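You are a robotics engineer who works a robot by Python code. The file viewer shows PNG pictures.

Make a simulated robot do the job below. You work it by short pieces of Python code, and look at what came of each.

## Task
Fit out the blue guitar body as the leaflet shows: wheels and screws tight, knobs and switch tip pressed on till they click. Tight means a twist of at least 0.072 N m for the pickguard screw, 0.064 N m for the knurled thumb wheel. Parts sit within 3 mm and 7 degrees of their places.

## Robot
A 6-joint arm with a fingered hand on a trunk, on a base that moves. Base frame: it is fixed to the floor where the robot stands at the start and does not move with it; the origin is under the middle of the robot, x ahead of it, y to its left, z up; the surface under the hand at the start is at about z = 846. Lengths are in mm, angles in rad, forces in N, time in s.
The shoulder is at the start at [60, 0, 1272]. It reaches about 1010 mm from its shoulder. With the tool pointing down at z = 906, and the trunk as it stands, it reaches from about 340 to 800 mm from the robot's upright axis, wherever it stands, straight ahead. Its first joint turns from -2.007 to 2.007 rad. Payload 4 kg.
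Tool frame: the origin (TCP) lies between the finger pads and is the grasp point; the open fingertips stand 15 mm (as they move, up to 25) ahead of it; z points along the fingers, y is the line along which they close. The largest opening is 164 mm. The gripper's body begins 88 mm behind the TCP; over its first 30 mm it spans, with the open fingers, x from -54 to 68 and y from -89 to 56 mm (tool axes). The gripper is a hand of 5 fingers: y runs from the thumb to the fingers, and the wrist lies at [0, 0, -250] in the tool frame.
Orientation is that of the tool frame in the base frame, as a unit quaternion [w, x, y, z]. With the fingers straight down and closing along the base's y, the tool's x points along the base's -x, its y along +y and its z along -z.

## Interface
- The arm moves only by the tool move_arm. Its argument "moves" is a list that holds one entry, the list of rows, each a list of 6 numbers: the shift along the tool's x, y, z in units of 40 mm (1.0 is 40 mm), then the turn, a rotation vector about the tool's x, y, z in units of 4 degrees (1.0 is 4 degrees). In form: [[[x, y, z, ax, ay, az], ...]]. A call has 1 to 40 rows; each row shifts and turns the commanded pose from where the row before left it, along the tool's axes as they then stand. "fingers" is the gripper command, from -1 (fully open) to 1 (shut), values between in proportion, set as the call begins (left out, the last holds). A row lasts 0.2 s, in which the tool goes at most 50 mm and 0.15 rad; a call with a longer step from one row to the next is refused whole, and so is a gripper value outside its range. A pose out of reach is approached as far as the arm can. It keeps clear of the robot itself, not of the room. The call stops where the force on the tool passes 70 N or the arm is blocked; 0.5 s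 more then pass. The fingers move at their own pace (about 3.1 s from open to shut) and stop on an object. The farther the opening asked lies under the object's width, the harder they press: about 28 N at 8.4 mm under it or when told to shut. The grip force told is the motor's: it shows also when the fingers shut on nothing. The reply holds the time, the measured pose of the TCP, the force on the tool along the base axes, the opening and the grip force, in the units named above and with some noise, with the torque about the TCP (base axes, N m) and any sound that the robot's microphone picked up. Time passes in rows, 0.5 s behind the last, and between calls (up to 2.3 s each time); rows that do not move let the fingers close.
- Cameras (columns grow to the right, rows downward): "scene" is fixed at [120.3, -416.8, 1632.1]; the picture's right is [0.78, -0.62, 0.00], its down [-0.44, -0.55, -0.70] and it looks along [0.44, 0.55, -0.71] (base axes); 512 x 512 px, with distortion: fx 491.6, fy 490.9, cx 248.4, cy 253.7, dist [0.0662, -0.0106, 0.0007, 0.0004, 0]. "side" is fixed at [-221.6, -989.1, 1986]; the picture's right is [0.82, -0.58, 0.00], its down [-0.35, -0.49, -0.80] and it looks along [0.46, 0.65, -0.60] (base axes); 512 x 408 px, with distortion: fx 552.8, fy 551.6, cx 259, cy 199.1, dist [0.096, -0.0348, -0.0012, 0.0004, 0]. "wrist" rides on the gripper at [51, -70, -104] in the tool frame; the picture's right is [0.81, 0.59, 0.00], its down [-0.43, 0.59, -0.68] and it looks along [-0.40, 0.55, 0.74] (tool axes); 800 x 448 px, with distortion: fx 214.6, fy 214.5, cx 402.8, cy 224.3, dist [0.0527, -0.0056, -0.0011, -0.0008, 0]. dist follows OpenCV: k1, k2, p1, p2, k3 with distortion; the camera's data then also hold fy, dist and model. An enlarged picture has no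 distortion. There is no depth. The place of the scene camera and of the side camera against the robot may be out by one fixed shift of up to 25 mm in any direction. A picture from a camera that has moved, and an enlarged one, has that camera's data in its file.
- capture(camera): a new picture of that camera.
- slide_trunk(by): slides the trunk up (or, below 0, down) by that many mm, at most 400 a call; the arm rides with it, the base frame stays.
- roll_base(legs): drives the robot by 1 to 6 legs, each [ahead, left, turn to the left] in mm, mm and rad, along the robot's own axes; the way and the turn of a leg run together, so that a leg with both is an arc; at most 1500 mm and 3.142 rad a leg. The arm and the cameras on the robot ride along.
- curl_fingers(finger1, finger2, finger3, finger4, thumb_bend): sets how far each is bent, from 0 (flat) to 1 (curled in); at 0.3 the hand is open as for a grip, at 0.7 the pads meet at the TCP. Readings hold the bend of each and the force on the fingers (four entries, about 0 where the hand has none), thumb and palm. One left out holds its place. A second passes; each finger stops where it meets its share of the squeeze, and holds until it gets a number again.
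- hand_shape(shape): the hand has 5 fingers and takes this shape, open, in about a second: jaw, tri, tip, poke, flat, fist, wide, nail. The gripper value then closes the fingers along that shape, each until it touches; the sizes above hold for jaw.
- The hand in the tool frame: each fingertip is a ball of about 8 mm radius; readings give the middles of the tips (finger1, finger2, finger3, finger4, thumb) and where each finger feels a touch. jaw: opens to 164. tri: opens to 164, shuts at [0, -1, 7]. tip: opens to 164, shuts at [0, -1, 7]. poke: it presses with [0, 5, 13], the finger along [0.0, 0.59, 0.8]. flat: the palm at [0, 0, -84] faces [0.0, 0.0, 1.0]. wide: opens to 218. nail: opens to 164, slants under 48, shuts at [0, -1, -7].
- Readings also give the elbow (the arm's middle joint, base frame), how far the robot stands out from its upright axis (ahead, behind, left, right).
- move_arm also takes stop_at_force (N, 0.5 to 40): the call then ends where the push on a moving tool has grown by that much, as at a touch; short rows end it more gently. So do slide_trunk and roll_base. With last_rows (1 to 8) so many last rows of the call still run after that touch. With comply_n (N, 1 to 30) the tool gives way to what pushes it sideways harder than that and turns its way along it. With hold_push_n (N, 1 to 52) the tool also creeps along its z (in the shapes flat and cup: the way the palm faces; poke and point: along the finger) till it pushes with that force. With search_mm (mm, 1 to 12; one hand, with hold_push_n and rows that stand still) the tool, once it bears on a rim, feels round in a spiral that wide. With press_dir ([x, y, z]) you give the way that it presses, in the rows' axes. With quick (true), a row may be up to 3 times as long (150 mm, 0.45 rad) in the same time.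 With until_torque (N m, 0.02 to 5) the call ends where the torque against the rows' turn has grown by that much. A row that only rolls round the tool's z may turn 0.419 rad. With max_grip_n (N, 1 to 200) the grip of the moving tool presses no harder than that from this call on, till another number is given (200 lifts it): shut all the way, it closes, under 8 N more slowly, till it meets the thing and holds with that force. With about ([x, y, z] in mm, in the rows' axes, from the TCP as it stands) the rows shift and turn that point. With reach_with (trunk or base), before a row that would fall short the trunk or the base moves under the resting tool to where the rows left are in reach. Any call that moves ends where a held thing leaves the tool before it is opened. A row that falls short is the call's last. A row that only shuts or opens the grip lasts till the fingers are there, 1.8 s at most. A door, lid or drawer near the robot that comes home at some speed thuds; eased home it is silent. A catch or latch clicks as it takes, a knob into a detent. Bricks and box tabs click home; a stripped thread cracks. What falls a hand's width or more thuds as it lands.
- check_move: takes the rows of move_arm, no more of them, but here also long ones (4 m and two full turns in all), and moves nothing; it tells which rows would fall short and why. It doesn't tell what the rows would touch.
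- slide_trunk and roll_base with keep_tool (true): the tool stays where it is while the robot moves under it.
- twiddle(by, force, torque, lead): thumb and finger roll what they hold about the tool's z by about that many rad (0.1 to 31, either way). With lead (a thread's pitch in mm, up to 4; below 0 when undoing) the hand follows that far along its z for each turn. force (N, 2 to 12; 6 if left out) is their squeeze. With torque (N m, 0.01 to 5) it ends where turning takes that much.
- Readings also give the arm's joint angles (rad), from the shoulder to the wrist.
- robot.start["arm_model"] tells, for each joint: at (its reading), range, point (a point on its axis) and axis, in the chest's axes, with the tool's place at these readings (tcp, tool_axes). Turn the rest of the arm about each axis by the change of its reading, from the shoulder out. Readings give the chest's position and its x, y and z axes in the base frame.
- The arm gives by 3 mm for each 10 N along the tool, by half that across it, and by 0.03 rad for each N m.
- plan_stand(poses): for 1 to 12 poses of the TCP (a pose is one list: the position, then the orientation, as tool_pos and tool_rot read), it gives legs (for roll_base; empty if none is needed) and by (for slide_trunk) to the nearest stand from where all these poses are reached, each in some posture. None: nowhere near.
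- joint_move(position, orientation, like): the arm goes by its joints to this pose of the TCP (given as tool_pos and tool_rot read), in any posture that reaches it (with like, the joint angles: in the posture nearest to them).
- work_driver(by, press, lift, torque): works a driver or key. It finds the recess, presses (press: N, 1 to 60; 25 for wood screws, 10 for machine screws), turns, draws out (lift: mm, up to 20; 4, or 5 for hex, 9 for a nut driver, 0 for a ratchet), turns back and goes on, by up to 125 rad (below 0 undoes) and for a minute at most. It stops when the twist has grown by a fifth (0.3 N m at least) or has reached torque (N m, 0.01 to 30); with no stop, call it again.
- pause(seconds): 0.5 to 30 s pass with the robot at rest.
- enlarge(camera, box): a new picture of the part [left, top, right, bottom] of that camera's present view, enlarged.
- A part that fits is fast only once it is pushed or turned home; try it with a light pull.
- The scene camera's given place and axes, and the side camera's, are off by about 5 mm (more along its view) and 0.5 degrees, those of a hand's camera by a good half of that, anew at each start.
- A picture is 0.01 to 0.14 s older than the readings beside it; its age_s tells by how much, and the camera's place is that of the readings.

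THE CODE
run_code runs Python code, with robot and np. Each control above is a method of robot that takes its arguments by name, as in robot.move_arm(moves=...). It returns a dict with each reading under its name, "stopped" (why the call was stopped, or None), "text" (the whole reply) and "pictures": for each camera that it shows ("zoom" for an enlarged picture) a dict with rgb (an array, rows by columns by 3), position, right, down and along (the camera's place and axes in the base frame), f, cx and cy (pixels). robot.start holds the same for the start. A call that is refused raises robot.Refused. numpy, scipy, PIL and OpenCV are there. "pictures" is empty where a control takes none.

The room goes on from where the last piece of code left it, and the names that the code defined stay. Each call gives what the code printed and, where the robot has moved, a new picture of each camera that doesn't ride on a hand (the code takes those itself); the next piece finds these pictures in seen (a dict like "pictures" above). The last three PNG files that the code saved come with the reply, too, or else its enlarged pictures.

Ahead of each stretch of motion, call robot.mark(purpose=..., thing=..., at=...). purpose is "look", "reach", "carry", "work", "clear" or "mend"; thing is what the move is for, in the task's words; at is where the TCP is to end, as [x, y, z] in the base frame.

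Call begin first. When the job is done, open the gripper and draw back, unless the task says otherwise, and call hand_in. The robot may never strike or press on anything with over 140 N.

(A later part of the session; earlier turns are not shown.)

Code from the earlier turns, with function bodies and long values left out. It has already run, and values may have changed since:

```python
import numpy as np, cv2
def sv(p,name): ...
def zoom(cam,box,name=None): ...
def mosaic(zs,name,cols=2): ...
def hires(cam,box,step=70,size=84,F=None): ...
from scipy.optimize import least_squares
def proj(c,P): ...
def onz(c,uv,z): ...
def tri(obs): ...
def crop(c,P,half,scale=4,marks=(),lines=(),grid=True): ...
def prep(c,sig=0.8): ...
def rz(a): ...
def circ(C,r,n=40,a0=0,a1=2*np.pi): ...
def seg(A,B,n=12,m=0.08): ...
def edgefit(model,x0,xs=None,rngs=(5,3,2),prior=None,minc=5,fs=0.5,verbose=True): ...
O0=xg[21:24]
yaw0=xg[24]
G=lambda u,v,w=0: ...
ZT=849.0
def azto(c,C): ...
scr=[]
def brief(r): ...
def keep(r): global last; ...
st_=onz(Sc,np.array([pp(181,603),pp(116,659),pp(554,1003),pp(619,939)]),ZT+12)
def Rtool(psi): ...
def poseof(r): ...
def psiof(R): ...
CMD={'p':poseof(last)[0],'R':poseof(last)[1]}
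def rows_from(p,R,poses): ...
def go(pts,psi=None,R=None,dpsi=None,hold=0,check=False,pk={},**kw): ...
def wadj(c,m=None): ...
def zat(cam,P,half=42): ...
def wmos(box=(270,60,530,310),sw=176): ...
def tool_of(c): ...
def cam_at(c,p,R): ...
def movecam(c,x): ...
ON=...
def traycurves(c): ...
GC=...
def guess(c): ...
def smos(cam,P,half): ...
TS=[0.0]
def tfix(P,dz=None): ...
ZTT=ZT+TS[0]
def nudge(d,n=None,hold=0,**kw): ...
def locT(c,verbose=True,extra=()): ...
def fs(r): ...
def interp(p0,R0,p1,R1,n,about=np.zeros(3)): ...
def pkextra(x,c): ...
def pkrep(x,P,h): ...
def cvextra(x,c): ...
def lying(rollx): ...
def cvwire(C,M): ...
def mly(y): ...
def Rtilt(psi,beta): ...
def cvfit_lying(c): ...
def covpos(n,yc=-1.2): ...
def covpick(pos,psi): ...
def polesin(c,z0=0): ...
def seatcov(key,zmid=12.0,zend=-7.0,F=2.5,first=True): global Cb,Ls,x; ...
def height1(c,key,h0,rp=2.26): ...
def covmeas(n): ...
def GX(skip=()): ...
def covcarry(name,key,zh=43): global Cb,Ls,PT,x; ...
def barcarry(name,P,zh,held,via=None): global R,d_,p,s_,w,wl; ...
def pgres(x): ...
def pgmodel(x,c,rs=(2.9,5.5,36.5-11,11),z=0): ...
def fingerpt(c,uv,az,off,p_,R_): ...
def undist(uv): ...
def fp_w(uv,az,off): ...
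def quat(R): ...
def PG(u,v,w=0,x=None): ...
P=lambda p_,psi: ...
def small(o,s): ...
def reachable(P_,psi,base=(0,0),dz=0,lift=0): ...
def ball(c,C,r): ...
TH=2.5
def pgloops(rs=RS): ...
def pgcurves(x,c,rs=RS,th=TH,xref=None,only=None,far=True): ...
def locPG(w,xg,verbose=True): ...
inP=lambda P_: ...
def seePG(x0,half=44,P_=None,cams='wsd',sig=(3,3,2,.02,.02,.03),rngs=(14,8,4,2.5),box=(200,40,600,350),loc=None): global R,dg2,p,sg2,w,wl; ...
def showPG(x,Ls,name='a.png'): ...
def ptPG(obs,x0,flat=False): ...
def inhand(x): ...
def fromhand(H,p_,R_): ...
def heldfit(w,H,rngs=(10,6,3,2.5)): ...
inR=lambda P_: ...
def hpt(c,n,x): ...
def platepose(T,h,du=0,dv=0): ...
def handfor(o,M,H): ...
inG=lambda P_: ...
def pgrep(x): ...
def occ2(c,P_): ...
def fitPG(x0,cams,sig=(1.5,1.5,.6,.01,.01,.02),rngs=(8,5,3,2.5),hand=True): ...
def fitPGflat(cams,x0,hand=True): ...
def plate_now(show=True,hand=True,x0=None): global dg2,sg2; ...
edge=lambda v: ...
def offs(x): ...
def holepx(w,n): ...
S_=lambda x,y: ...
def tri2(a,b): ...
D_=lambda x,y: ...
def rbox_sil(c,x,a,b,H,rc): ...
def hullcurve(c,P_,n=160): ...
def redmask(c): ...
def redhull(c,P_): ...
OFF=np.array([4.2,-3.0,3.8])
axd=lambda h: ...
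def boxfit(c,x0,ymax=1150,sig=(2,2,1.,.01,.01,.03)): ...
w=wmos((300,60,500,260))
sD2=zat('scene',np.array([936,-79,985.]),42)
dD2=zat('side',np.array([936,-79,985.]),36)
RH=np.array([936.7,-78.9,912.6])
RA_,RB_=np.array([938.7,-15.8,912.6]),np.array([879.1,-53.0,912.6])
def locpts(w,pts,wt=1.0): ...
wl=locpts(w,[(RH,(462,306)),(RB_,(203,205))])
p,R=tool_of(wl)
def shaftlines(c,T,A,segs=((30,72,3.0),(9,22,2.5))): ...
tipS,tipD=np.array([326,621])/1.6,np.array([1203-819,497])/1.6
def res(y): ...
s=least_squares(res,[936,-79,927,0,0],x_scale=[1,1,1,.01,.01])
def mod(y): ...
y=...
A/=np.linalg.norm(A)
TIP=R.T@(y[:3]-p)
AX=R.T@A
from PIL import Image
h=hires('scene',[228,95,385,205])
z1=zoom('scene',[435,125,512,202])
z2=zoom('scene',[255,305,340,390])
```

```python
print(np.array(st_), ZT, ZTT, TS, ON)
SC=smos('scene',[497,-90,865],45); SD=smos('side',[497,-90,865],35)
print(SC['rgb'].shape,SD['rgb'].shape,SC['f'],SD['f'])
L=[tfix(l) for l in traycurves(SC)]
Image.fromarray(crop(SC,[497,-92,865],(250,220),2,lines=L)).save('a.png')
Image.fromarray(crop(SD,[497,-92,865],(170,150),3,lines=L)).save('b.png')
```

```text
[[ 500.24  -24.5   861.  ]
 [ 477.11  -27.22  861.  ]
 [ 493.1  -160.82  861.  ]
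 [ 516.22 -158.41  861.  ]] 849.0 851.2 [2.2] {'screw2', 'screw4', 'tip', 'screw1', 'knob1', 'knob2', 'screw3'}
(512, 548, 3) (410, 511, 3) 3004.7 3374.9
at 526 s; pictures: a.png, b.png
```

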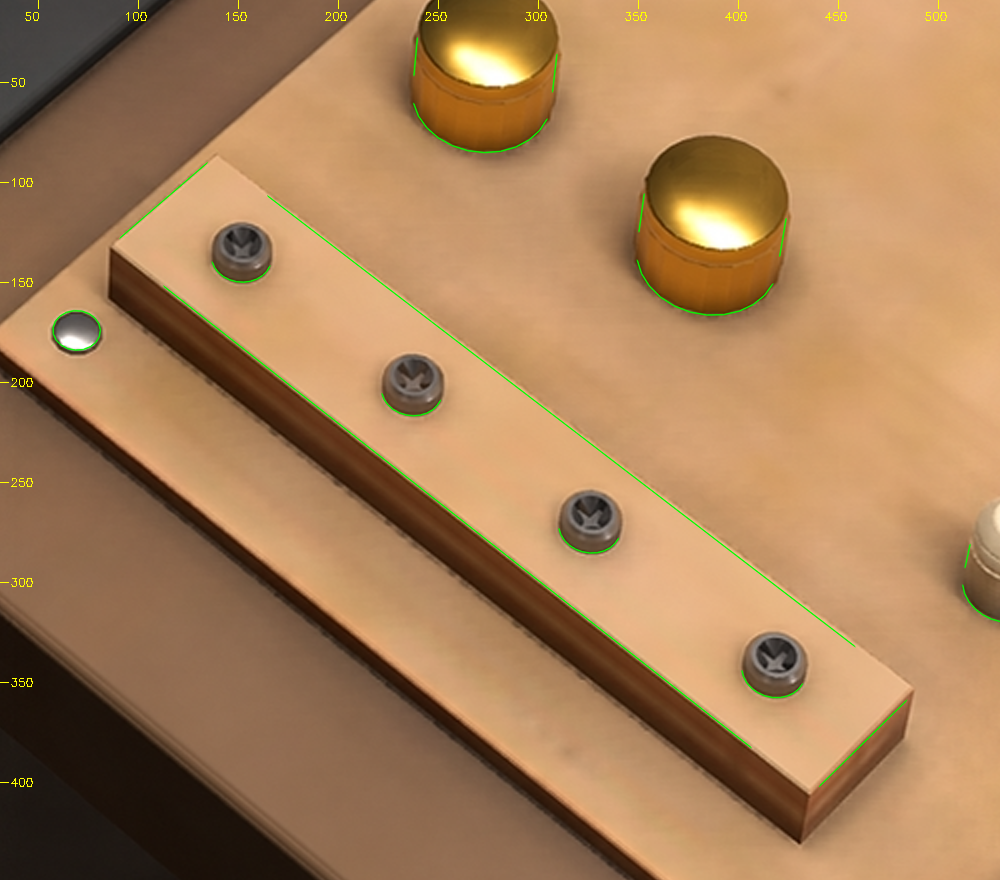

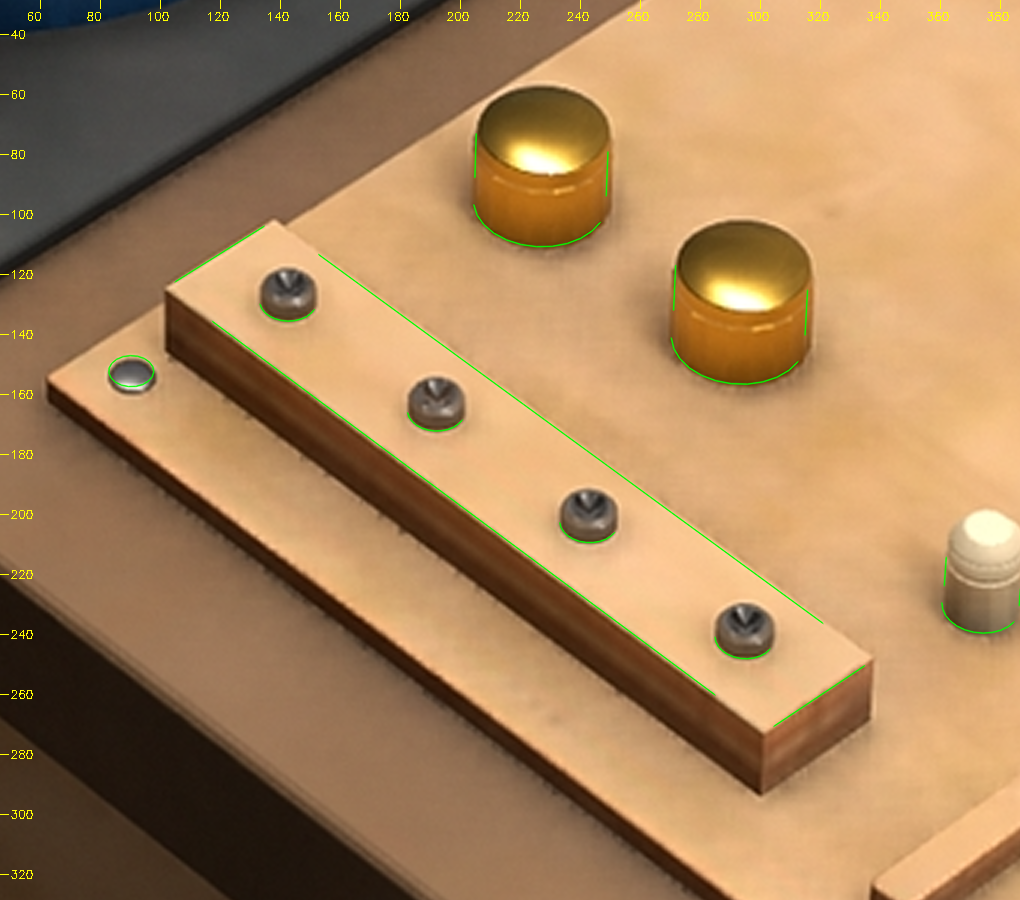

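```python
def stripmodel(x,c):
    cx_,cy_,a,hu,hv,h=x[:6]; Rr=rz(a); P_=lambda u,v,w:np.array([cx_,cy_,ZTT])+Rr@[u,v,w]
    L=[seg(P_(-hu,-hv,h),P_(-hu,hv,h),40,0.03),seg(P_(-hu,-hv,0),P_(-hu,hv,0),40,0.03),seg(P_(-hu,-hv,h),P_(hu,-hv,h),14),seg(P_(-hu,-hv,0),P_(hu,-hv,0),14),seg(P_(-hu,hv,0),P_(-hu,hv,h),8,0.15),seg(P_(hu,-hv,0),P_(hu,-hv,h),8,0.15),seg(P_(hu,-hv,h),P_(hu,hv,h),40,0.03),seg(P_(-hu,hv,h),P_(hu,hv,h),14)]
    return L
x0=np.array([495.0,-93.0,0.119,11.7,67.2,13.5])
xs1=edgefit(lambda x:[(SC,l) for l in stripmodel(x,SC)],x0,xs=[1,1,.01,1,1,1],rngs=(8,5,3,2)); print(xs1.tolist())
xs2=edgefit(lambda x:[(SD,l) for l in stripmodel(x,SD)],x0,xs=[1,1,.01,1,1,1],rngs=(8,5,3,2)); print(xs2.tolist())
ZS=ZTT+xs1[5]
def headm(c,x,z0):
    a=azto(c,np.r_[x[:2],z0])
    return [circ([x[0],x[1],z0],x[2],20,a-1.4,a+1.4),circ([x[0],x[1],z0+x[4]],x[3],14,a+np.pi-0.7,a+np.pi+0.7)]+[seg(np.r_[x[:2]+x[2]*np.array([np.cos(a+s*np.pi/2),np.sin(a+s*np.pi/2)]),z0],np.r_[x[:2]+x[2]*np.array([np.cos(a+s*np.pi/2),np.sin(a+s*np.pi/2)]),z0+2.5],5) for s in(-1,1)]
SCR=[];LL=[]
for i in range(4):
    q=tfix(np.r_[scr[i][:2],861.0]); q=onz(SC,proj(SC,q),ZS)
    x=edgefit(lambda x:[(SC,l) for l in headm(SC,x,ZS)],[q[0],q[1],4.5,3.6,4.3],rngs=(4,2.5,2),prior=lambda x:[(x[3]-3.6)/0.1],verbose=False)
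    y=edgefit(lambda x:[(SD,l) for l in headm(SD,x,ZS)],[q[0],q[1],4.5,3.6,4.3],rngs=(4,2.5,2),prior=lambda x:[(x[3]-3.6)/0.1],verbose=False)
    print(x,y); SCR.append(x); LL+=headm(SC,x,ZS)
Image.fromarray(crop(SC,[497,-92,865],(250,220),2,lines=stripmodel(xs1,SC)+LL)).save('a.png')
mosaic([crop(SC,np.r_[x[:2],ZS+2],24,10,grid=False) for x in SCR],'b.png')
```

```text
edgefit n 172 med|r| 0.08 inl 0.99
[494.70562763208653, -93.22496111819395, 0.12028679567013781, 11.909119034084439, 67.92140212236055, 13.608342369004951]
edgefit n 178 med|r| 0.11 inl 1.00
[494.44733706190027, -95.0503320409501, 0.1191441995656077, 11.915465475391077, 67.02530922844954, 13.73067757009662]
[489.   -43.39   4.53   3.6    4.14] [488.85 -43.93   4.51   3.6    3.95]
[493.14 -77.07   4.57   3.6    4.  ] [492.76 -77.78   4.49   3.6    3.99]
[ 497.18 -110.87    4.55    3.6     4.21] [ 496.86 -111.56    4.44    3.6     3.87]
[ 501.26 -144.61    4.56    3.59    2.6 ] [ 500.9  -145.26    4.53    3.6     3.84]
at 526 s; pictures: a.png, b.png
```

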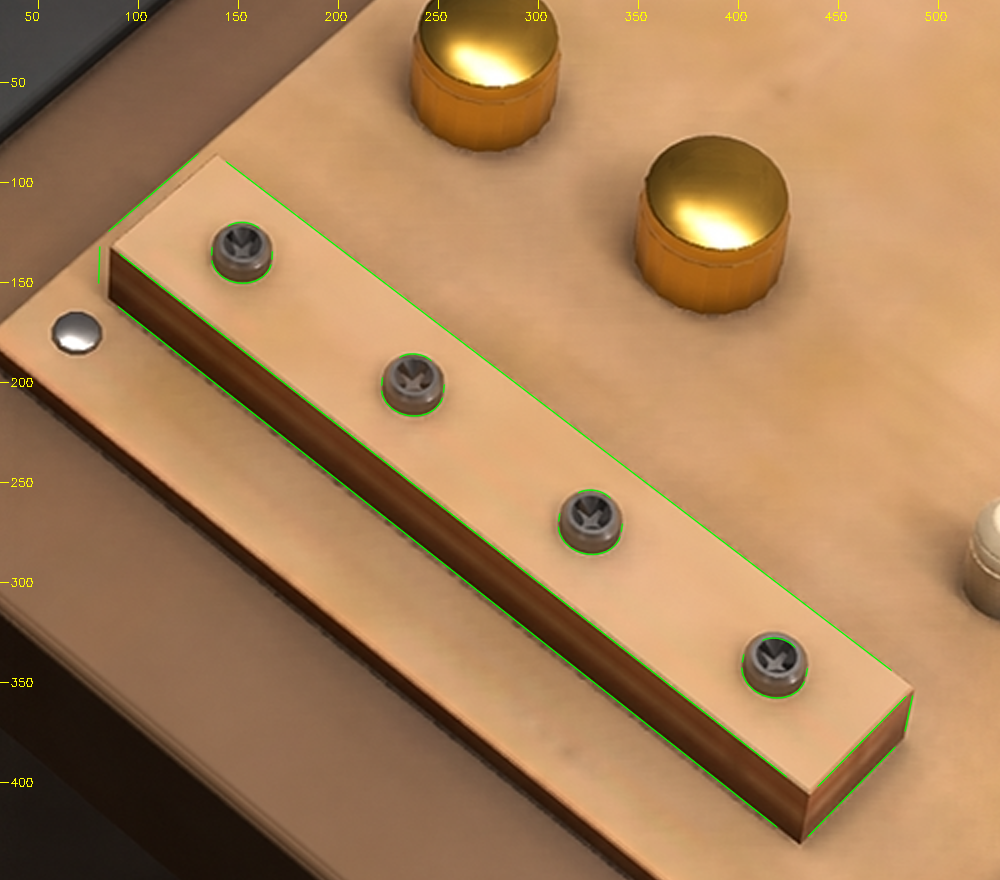

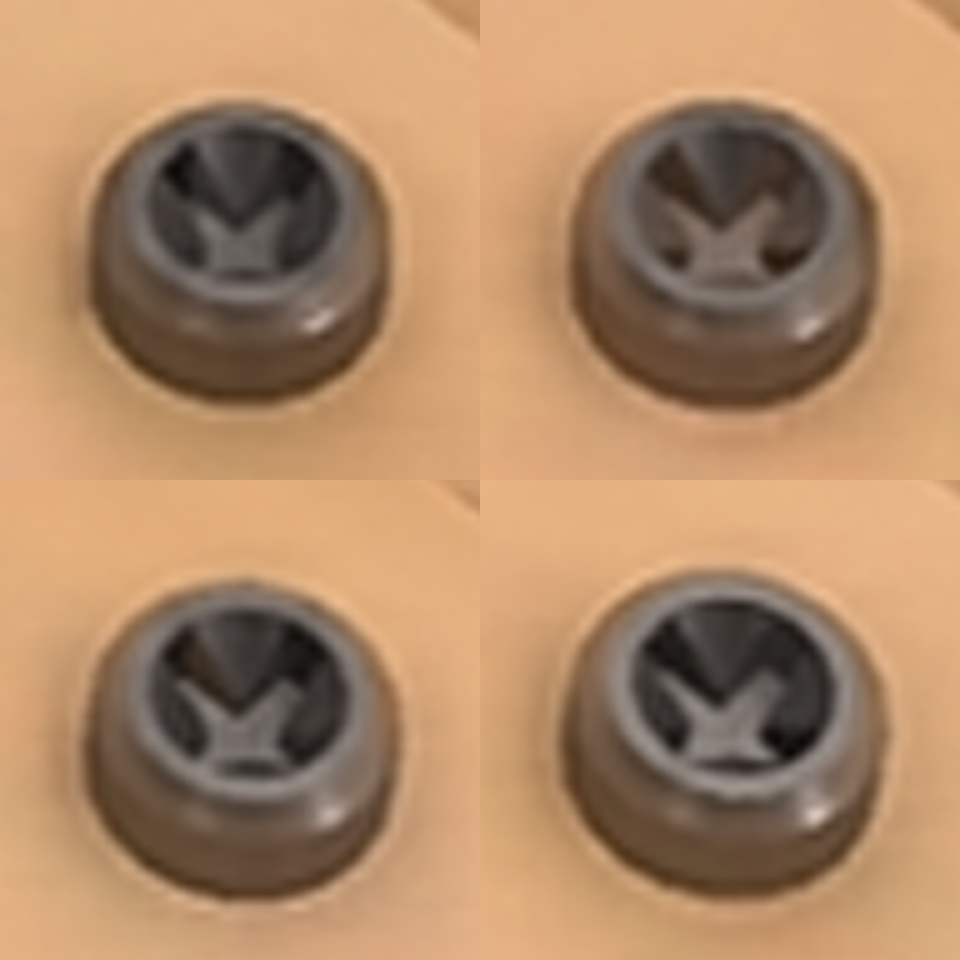

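```python
SP=[np.array([489.0,-43.45,868.9]),np.array([493.1,-77.15,868.9]),np.array([497.15,-110.9,868.9]),np.array([501.2,-144.65,868.9])]
HP={k:G(*GC[k],TH) for k in('Hpot','Hbr','Hnn','Hnf')}
print(HP)
R_=Rtool(-148.1)
for bx,by in((-118,0),(-100,0),(-80,0)):
    print(bx,by)
    for nm,P_ in [('s%d'%i,SP[i]+[0,0,-4]) for i in range(4)]+[(k,v+[0,0,1]) for k,v in HP.items()]+[(k+'hi',v+[0,0,60]) for k,v in HP.items()]:
        q=P_-R_@TIP-[bx,by,0]
        ps=interp(CMD['p'],CMD['R'],q,R_,12)
        t=robot.check_move(moves=[rows_from(CMD['p'],CMD['R'],ps)])['text'].split('\n')[0]
        print('  ',nm,t[:110])
```

```text
{'Hpot': array([480.4 , 170.24, 896.27]), 'Hbr': array([649.98, 260.46, 896.27]), 'Hnn': array([508.47, 363.27, 896.27]), 'Hnf': array([638.2 , 383.13, 896.27])}
-118 0
   s0 every row is in reach
   s1 every row is in reach
   s2 every row is in reach
   s3 every row is in reach
   Hpot every row is in reach
   Hbr every row is in reach
   Hnn every row is in reach
   Hnf every row is in reach
   Hpothi every row is in reach
   Hbrhi every row is in reach
   Hnnhi every row is in reach
   Hnfhi every row is in reach
-100 0
   s0 every row is in reach
   s1 every row is in reach
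   s2 every row is in reach
   s3 every row is in reach
   Hpot every row is in reach
   Hbr every row is in reach
   Hnn every row is in reach
   Hnf every row is in reach
   Hpothi every row is in reach
   Hbrhi every row is in reach
   Hnnhi every row is in reach
   Hnfhi every row is in reach
-80 0
   s0 every row is in reach
   s1 every row is in reach
   s2 every row is in reach
   s3 every row is in reach
   Hpot every row is in reach
   Hbr every row is in reach
   Hnn every row is in reach
   Hnf every row is in reach
   Hpothi every row is in reach
   Hbrhi every row is in reach
   Hnnhi every row is in reach
   Hnfhi every row is in reach
at 526 s; pictures: scene, side
```

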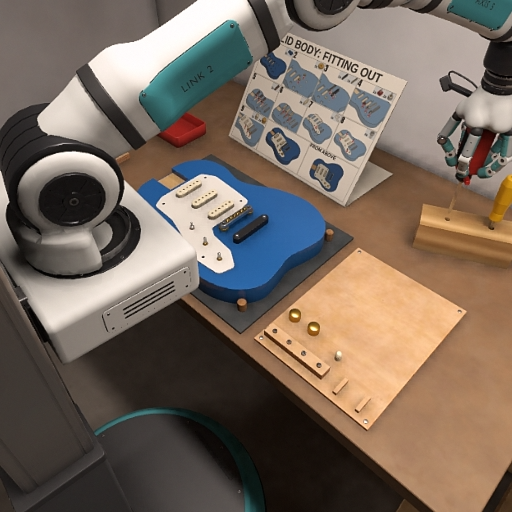

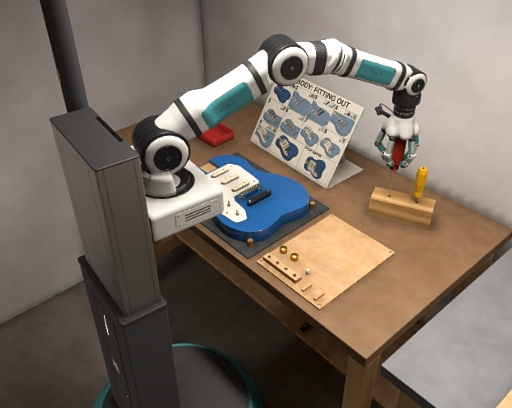

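```python
R_=Rtool(-148.1)
tgt=SP[0]+[0,0,14]-R_@TIP
robot.mark(purpose='carry',thing='electric driver',at=(tgt-OFF).tolist())
p0_=poseof(last)[0]
r=keep(robot.roll_base(legs=[[-118,0,0]])); brief(r); print(r['robot x, y, heading'])
OFF=np.array([3.2,-3.0,4.1]); CMD['p']=poseof(r)[0]+OFF
if not r['stopped']:
    r=go([tgt+[45,-5,38],tgt],R=R_,hold=1,pk=dict(v=40,blend=35))
    fs(r)
w=wmos((270,40,530,230)); wl=locT(w)
p,R=tool_of(wl); print('tip',p+R@TIP)
```

```text
t 527.3 pos [ 812.4  -76.6 1056.7] psi -148.1 z-axis [0.002, -0.001, -1.0] F [0.4, -0.7, -2.4] T [0.0, 0.0, 0.02] gap 43.1 grip 28.2 stopped: None
[64.6, 71.3, 0.001]
t 530.2 pos [ 483.   -42.2 1009.4] psi -148.1 z-axis [0.002, 0.001, -1.0] F [-0.2, 0.1, -2.6] T [-0.01, 0.0, 0.02] gap 42.6 grip 28.0 stopped: None
   bend [0.6, 0.61, 0.6, 0.61, 0.6] forces [29.6, 23.3, 20.3, 22.5, 27.7, 6.0] tips [[26.4, -10.4, 6.2], [15.3, 21.1, 6.0], [-16.4, 24.8, 5.5], [-25.2, -9.5, 6.5], [0.0, -27.1, 4.6]] touch [[22.7, -8.8, 5.8], [14.5, 17.9, 5.5], [-13.2, 20.1, 6.2], [-20.0, -9.9, 6.2], [1.2, -22.1, 5.0]]
edgefit n 68 med|r| 0.92 inl 0.54
located [ 486.39  -46.58 1013.5 ] psi -148.39 z-axis [0.0019, -0.0001] shift [-0.15 -1.01 -0.52] [-0.01  0.01 -0.36] minus reading [ 3.39 -4.38  4.1 ] minus cmd [-0.35 -0.27 -2.18]
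tip [488.92 -43.75 880.73]
at 530 s; pictures: scene, side, 1771_zoom.png, 1772_zoom.png, 1773_zoom.png
```

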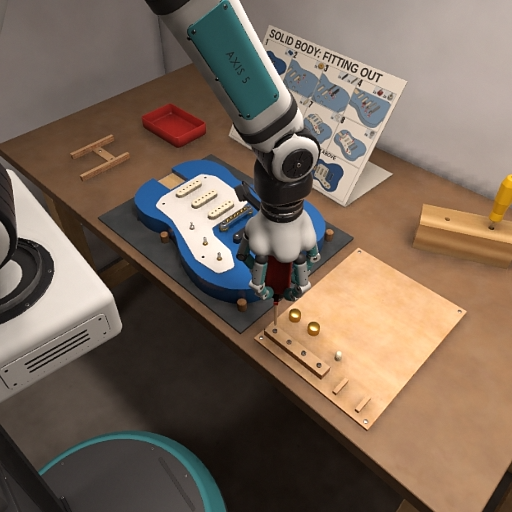

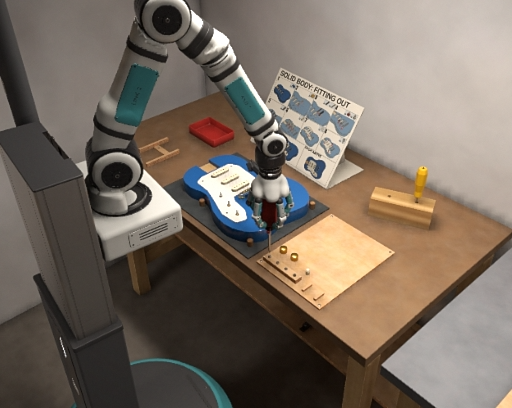

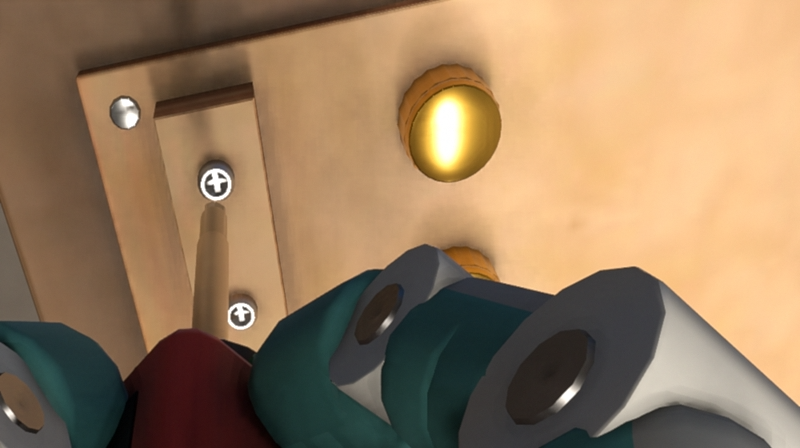

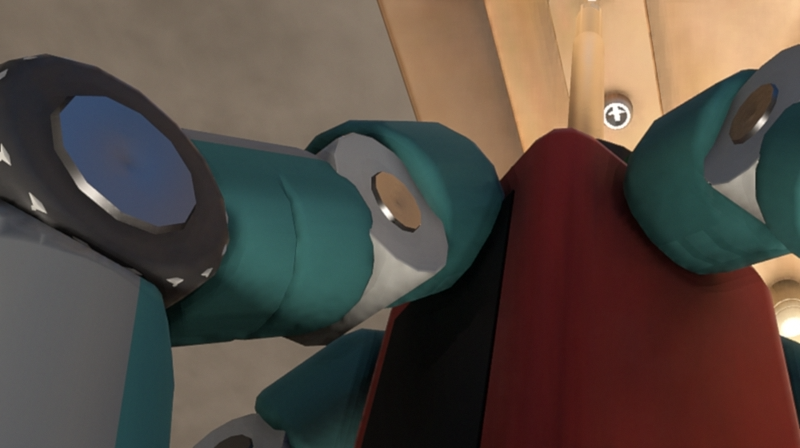

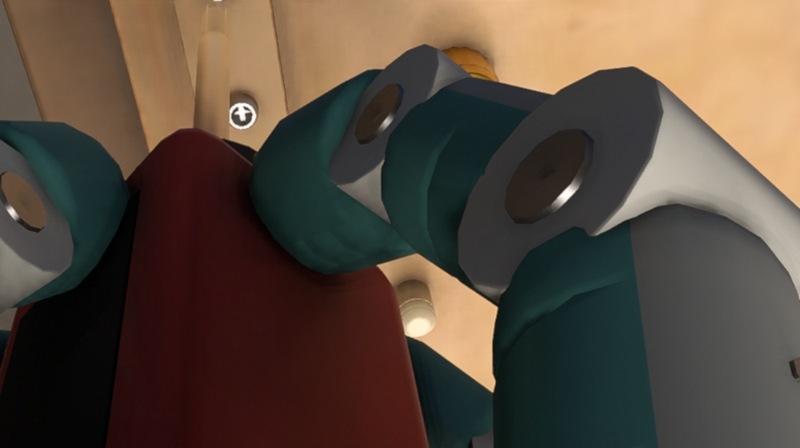

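```python
def wz(): 
    z=zoom('wrist',[336,92,468,166]); o=wadj(z); o['given']={k_:z[k_] for k_ in('position','right','down','along')}; prep(o); return o
w=wz(); s_=zat('scene',SP[0]+[0,0,25],30); d_=zat('side',SP[0]+[0,0,25],30)
wl2=cam_at(w,p,R); T=p+R@TIP; A=R@AX
ims=[]
for c,h_,sc in((s_,200,1.5),(d_,150,2),(wl2,100,3)):
    ims.append(crop(c,SP[0]+[0,0,15],h_,sc,marks=[T,SP[0]],lines=shaftlines(c,T,A,((30,72,3.3),(9,22,2.94)))))
mosaic(ims,'a.png',3)
```

```text
at 530 s; pictures: a.png
```

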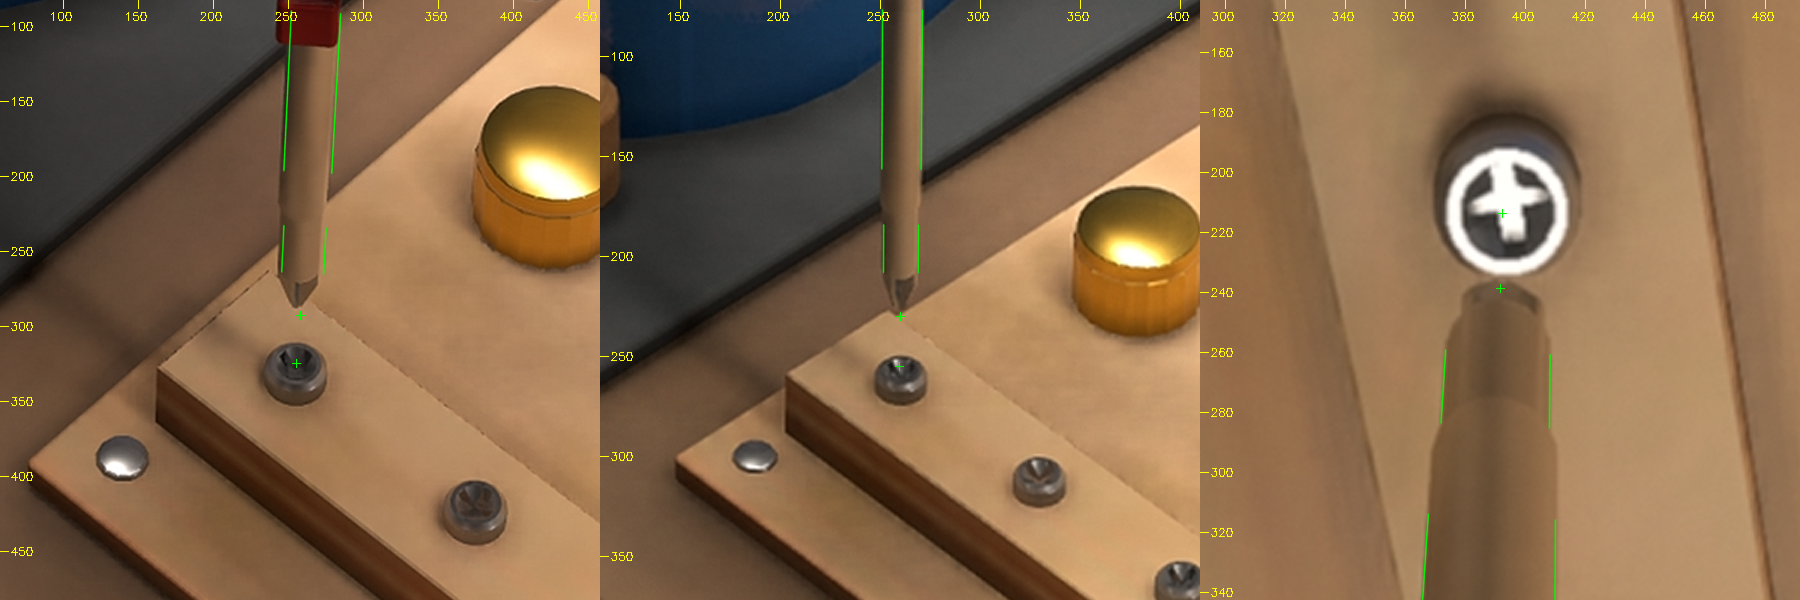

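```python
robot.mark(purpose='reach',thing='pickguard screw',at=(poseof(last)[0]+[0,0,-15]).tolist())
r=nudge([0.1,0.2,-7],n=2)
r=keep(robot.work_driver(by=6.0,press=5,lift=20)); print(r['text'])
w=wz(); pr=poseof(r)[0]+OFF; s_=zat('scene',SP[0]+[0,0,20],30); d_=zat('side',SP[0]+[0,0,20],30)
mosaic([s_,d_,w],'a.png',2)
```

```text
t 531.1 pos [ 484.1  -43.2 1003.7] psi -148.1 z-axis [0.002, 0.001, -1.0] F [1.4, 0.6, -2.5] T [-0.02, 0.02, 0.01] gap 42.6 grip 27.7 stopped: None
t: 595.4
tool_pos: [487.3, -42.1, 1033.3]
tool_rot: [-0.008, 0.999, 0.051, -0.014]
wrist_force: [0.7, 0.2, -2.3]
mean force: [-0.06, -0.08, -3.19]
wrist_torque: [0.0, 0.02, -0.02]
finger_gap: 42.4
finger_force: 28.4
shape: jaw
bend: [0.6, 0.61, 0.62, 0.63, 0.6]
finger forces: [26.5, 23.1, 18.7, 19.9, 23.5, 7.7]
fingertips: [[27.9, -7.9, 5.5], [13.6, 23.8, 5.6], [-19.2, 18.1, 5.0], [-24.6, -6.2, 5.5], [-0.1, -26.3, 5.6]]
touch: [[22.5, -7.6, 6.0], [12.4, 19.1, 6.5], [-15.2, 17.2, 5.1], [-19.8, -7.2, 4.7], [0.6, -20.6, 5.8]]
joint angles: [0.304, 0.281, 0.0, 2.281, 0.01, 0.609, 1.157]
elbow: [252.6, 28.4, 1598.5]
trunk travel left (down, up): [-800.0, 190.0]
robot x, y, heading: [64.5, 71.3, 0.001]
stands out: [495.0, 346.0, 308.0, 308.0]
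chest position: [63.1, 70.8, 1269.6]
chest axes: [[1.0, 0.0002, -0.0012], [-0.0002, 1.0, -0.0004], [0.0012, 0.0004, 1.0]]
turned: 0.0
stopped: nothing hangs on the bit
at 595 s; pictures: scene, side, a.png
```

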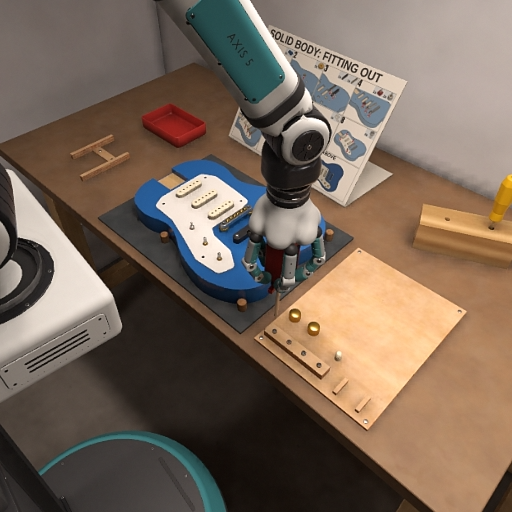

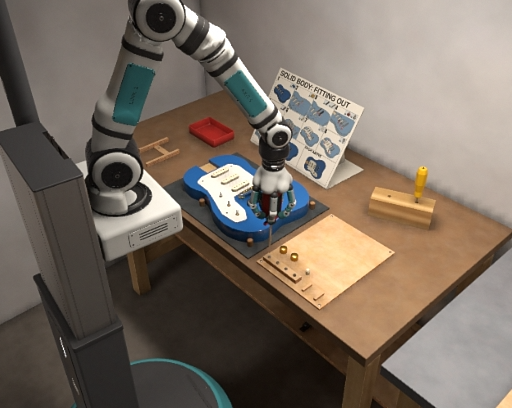

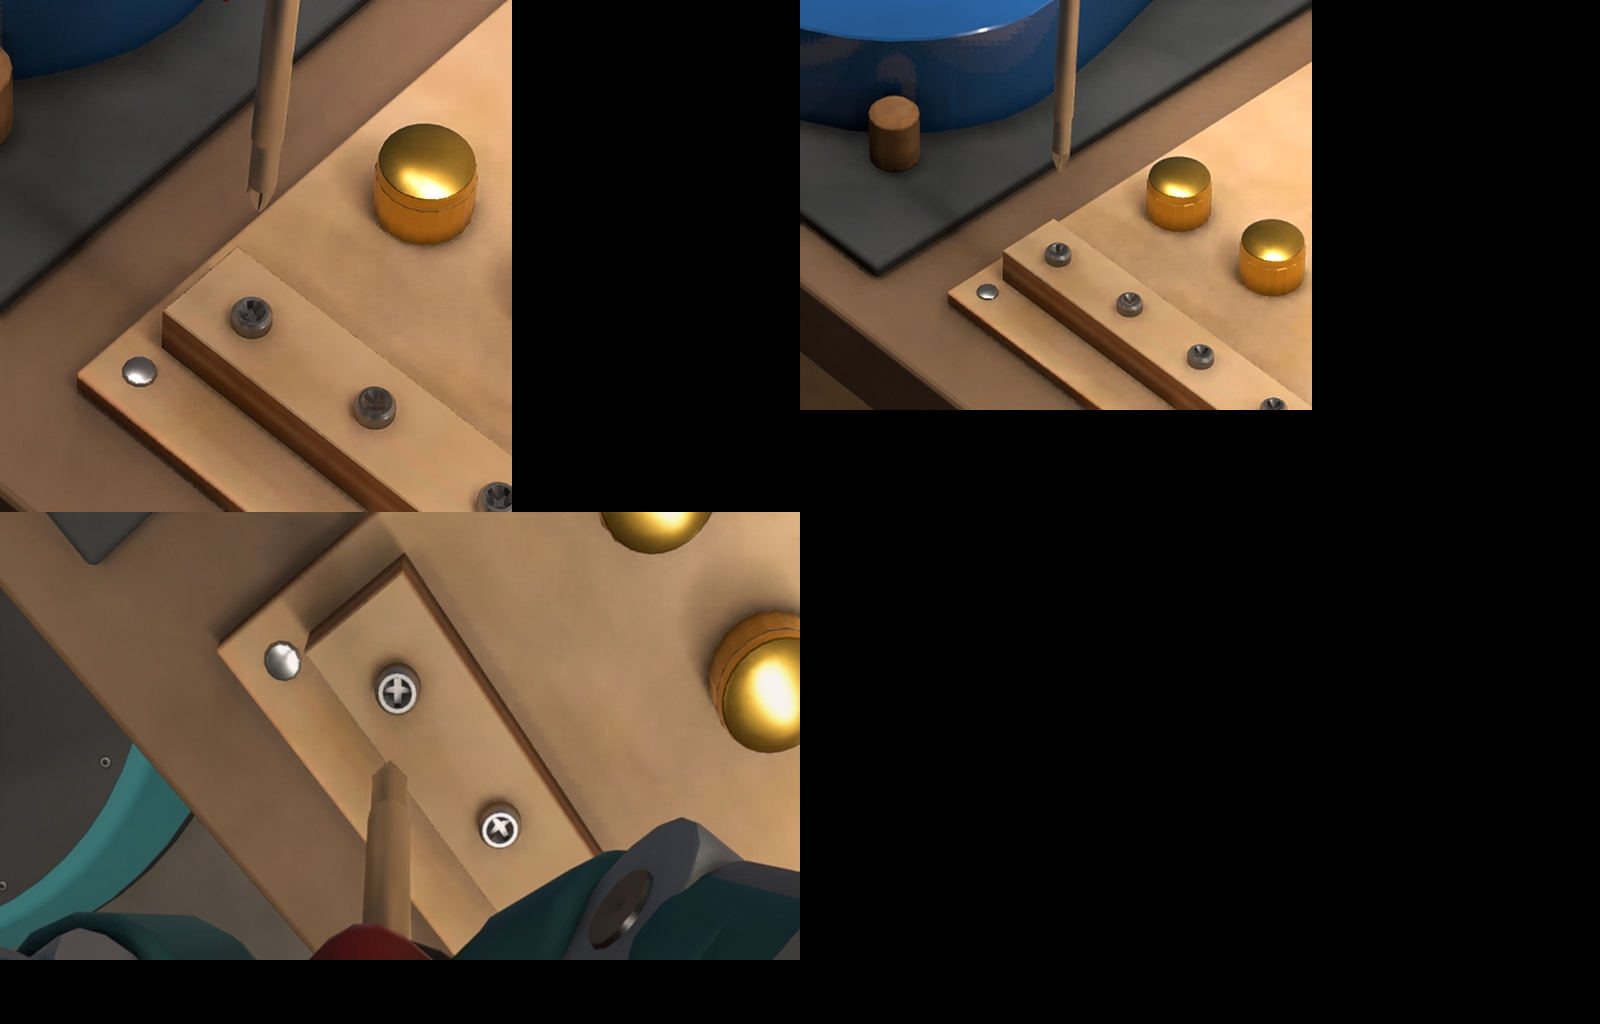

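```python
brief(r); print(r.keys())
pr,Rr=poseof(r); Tn=pr+OFF+Rr@TIP; print('tip by reading',Tn)
z1=zoom('wrist',[367,104,433,141]); 
s1=zat('scene',Tn,12); d1=zat('side',Tn,12); s2=zat('scene',SP[0],12)
g=lambda z:np.clip((z['rgb'].astype(float)-60)*1.8,0,255).astype(np.uint8)
mosaic([g(z1),g(s1),g(d1),s2],'a.png',2)
im=robot.capture(camera='wrist')['pictures']['wrist']['rgb']; Image.fromarray(im).resize((1200,672),Image.LANCZOS).save('b.png')
mosaic([zat('scene',pr+[0,0,-10],45),zat('side',pr+[0,0,-10],45)],'c.png')
```

```text
t 595.4 pos [ 487.3  -42.1 1033.3] psi -174.2 z-axis [-0.029, 0.015, -0.999] F [0.7, 0.2, -2.3] T [0.0, 0.02, -0.02] gap 42.4 grip 28.4 stopped: nothing hangs on the bit
dict_keys(['stopped', 'text', 't', 'tool_pos', 'tool_rot', 'wrist_force', 'mean force', 'wrist_torque', 'finger_gap', 'finger_force', 'shape', 'bend', 'finger forces', 'fingertips', 'touch', 'joint angles', 'elbow', 'trunk travel left (down, up)', 'robot x, y, heading', 'stands out', 'chest position', 'chest axes', 'turned', 'pictures'])
tip by reading [489.97 -41.59 904.62]
at 595 s; pictures: a.png, b.png, c.png
```

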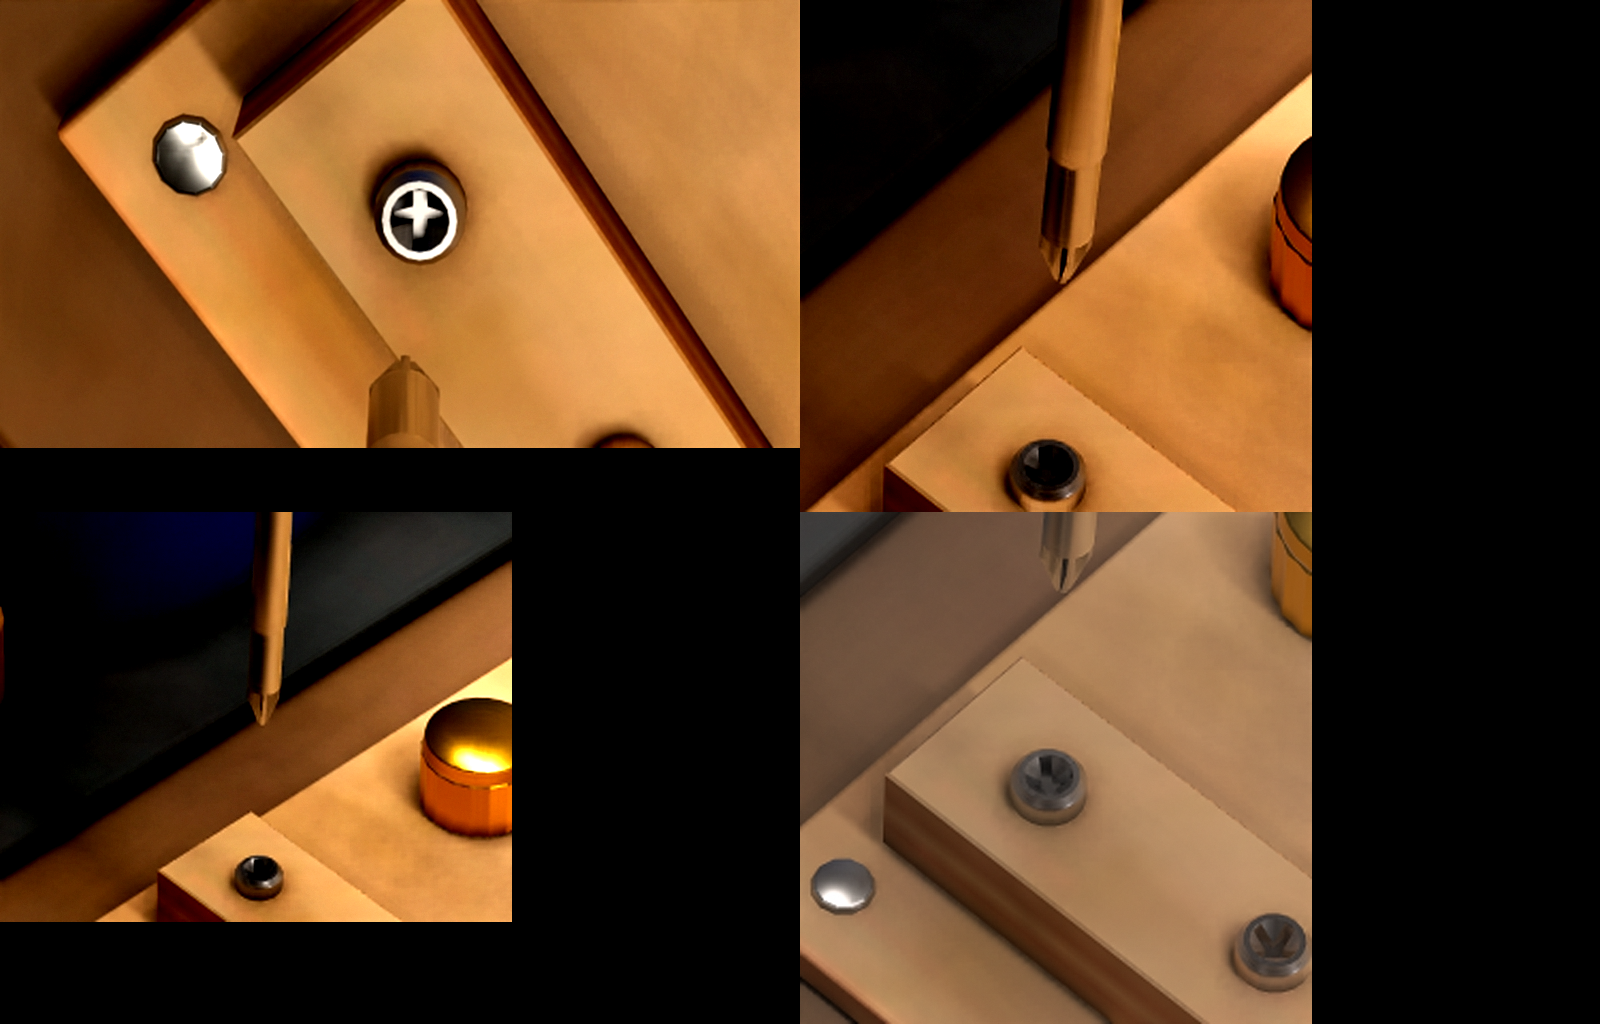

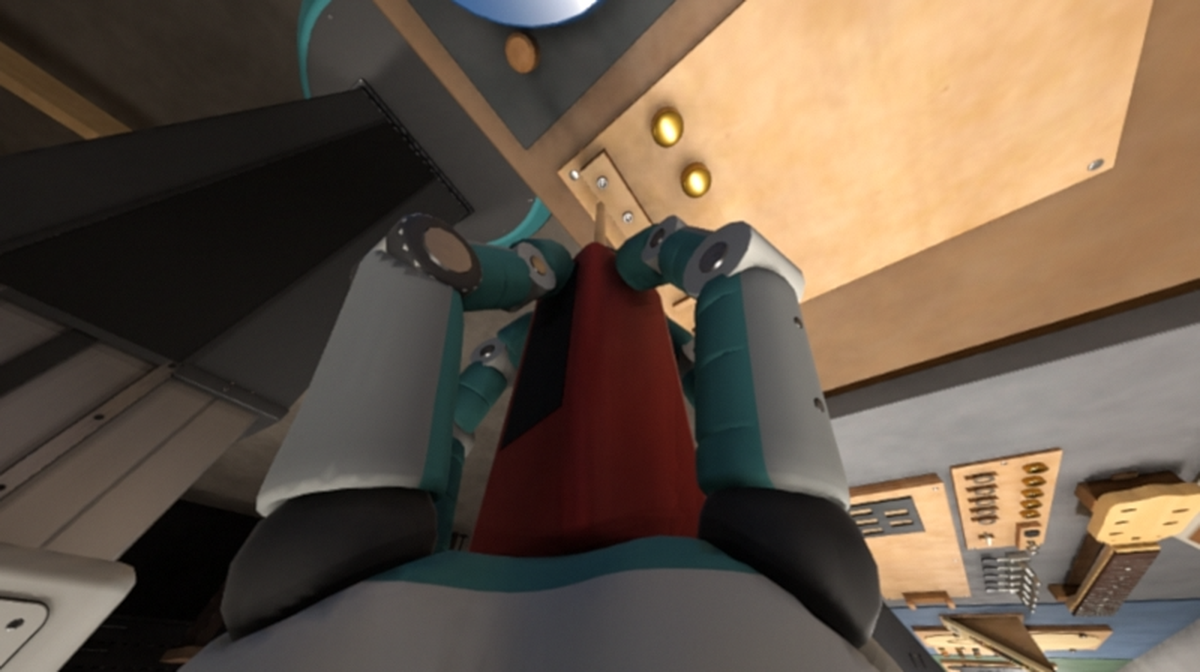

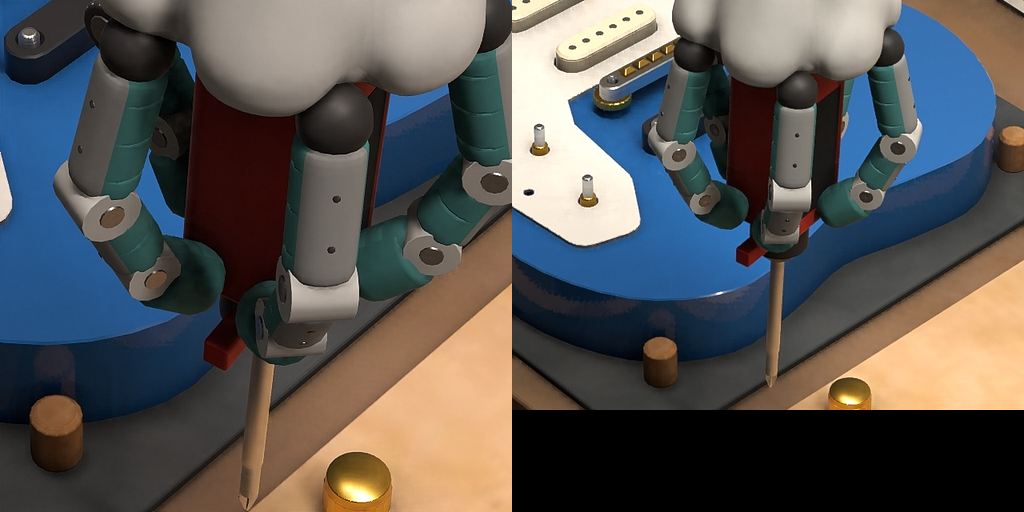

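```python
xs1=np.array([494.7,-94.05,0.1203,11.91,67.05,13.62])
ON.discard('x')
def traynew(c,scrs=(0,1,2,3)):
    cx_,cy_,a,hu,hv,h=xs1; Rr=rz(a); P_=lambda u,v,w:np.array([cx_,cy_,ZTT])+Rr@[u,v,w]
    L=[seg(P_(-hu,-hv,h),P_(-hu,hv,h),40,0.03),seg(P_(hu,-hv,h),P_(hu,hv,h),40,0.03),seg(P_(-hu,hv,h),P_(hu,hv,h),14),seg(P_(-hu,-hv,h),P_(hu,-hv,h),14)]
    return L
def ringfit(c,P,r=3.55,rngs=(12,6,3,2),dz=0):
    """shift camera in xy so that the ring lies on the picture"""
    y=edgefit(lambda x:[(movecam(c,np.r_[x[:2],dz,0,0,0]),circ(P,x[2],40))],[0,0,r],rngs=rngs,prior=lambda x:[(x[2]-r)/0.1],verbose=False)
    return movecam(c,np.r_[y[:2],dz,0,0,0]),y
def whitering(c,P,rad=7):
    """centre pixel of the bright ring of a screw head"""
    uv=proj(c,P); rp=rad*c['f']/((P-c['position'])@c['along']); im=c['rgb'].astype(float); m=(im.min(2)>170)&(im[...,0]-im[...,2]<35)
    yy,xx=np.mgrid[:m.shape[0],:m.shape[1]]; m&=np.hypot(xx-uv[0],yy-uv[1])<rp*1.5
    cn=max(cv2.findContours(m.astype(np.uint8),cv2.RETR_EXTERNAL,cv2.CHAIN_APPROX_NONE)[0],key=cv2.contourArea); e=cv2.fitEllipse(cn); return np.array(e[0]),e[1]
w=wz(); c=guess(w)
for i in (0,1): print(whitering(c,SP[i]),proj(c,SP[i]))
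wl=locpts(w,[(SP[i],whitering(c,SP[i])[0]) for i in(0,1)])
p,R=tool_of(wl)
z1a=cam_at(z1,p,R)
Tm=tri([(z1a,(404,358)),(s1,(262.5,284))]); print('tip',Tm,'in tool',R.T@(Tm-p),proj(z1a,Tm),proj(s1,Tm),proj(d1,Tm))
ims=[crop(c_,Tm+[0,0,8],h_,sc,marks=[Tm],lines=shaftlines(c_,Tm,R@AX,((30,72,3.3),(9,22,2.94)))) for c_,h_,sc in((s1,150,2),(d1,100,3),(cam_at(w,p,R),100,3))]
mosaic(ims,'a.png',3)
```

```text
(array([396.91, 181.04]), (35.980648040771484, 37.91762161254883)) [398.64 187.67]
(array([499.75, 317.73]), (33.23845672607422, 34.77973556518555)) [496.6  325.41]
located [ 490.17  -46.16 1036.54] -174.49 minus reading [ 2.87 -4.06  3.24] [ 1.8 -0.7 -2.   0.8]
tip [488.34 -43.96 903.96] in tool [  2.     0.04 132.6 ] [402.95 357.76] [263.33 284.02] [261.8  213.49]
at 595 s; pictures: a.png
```

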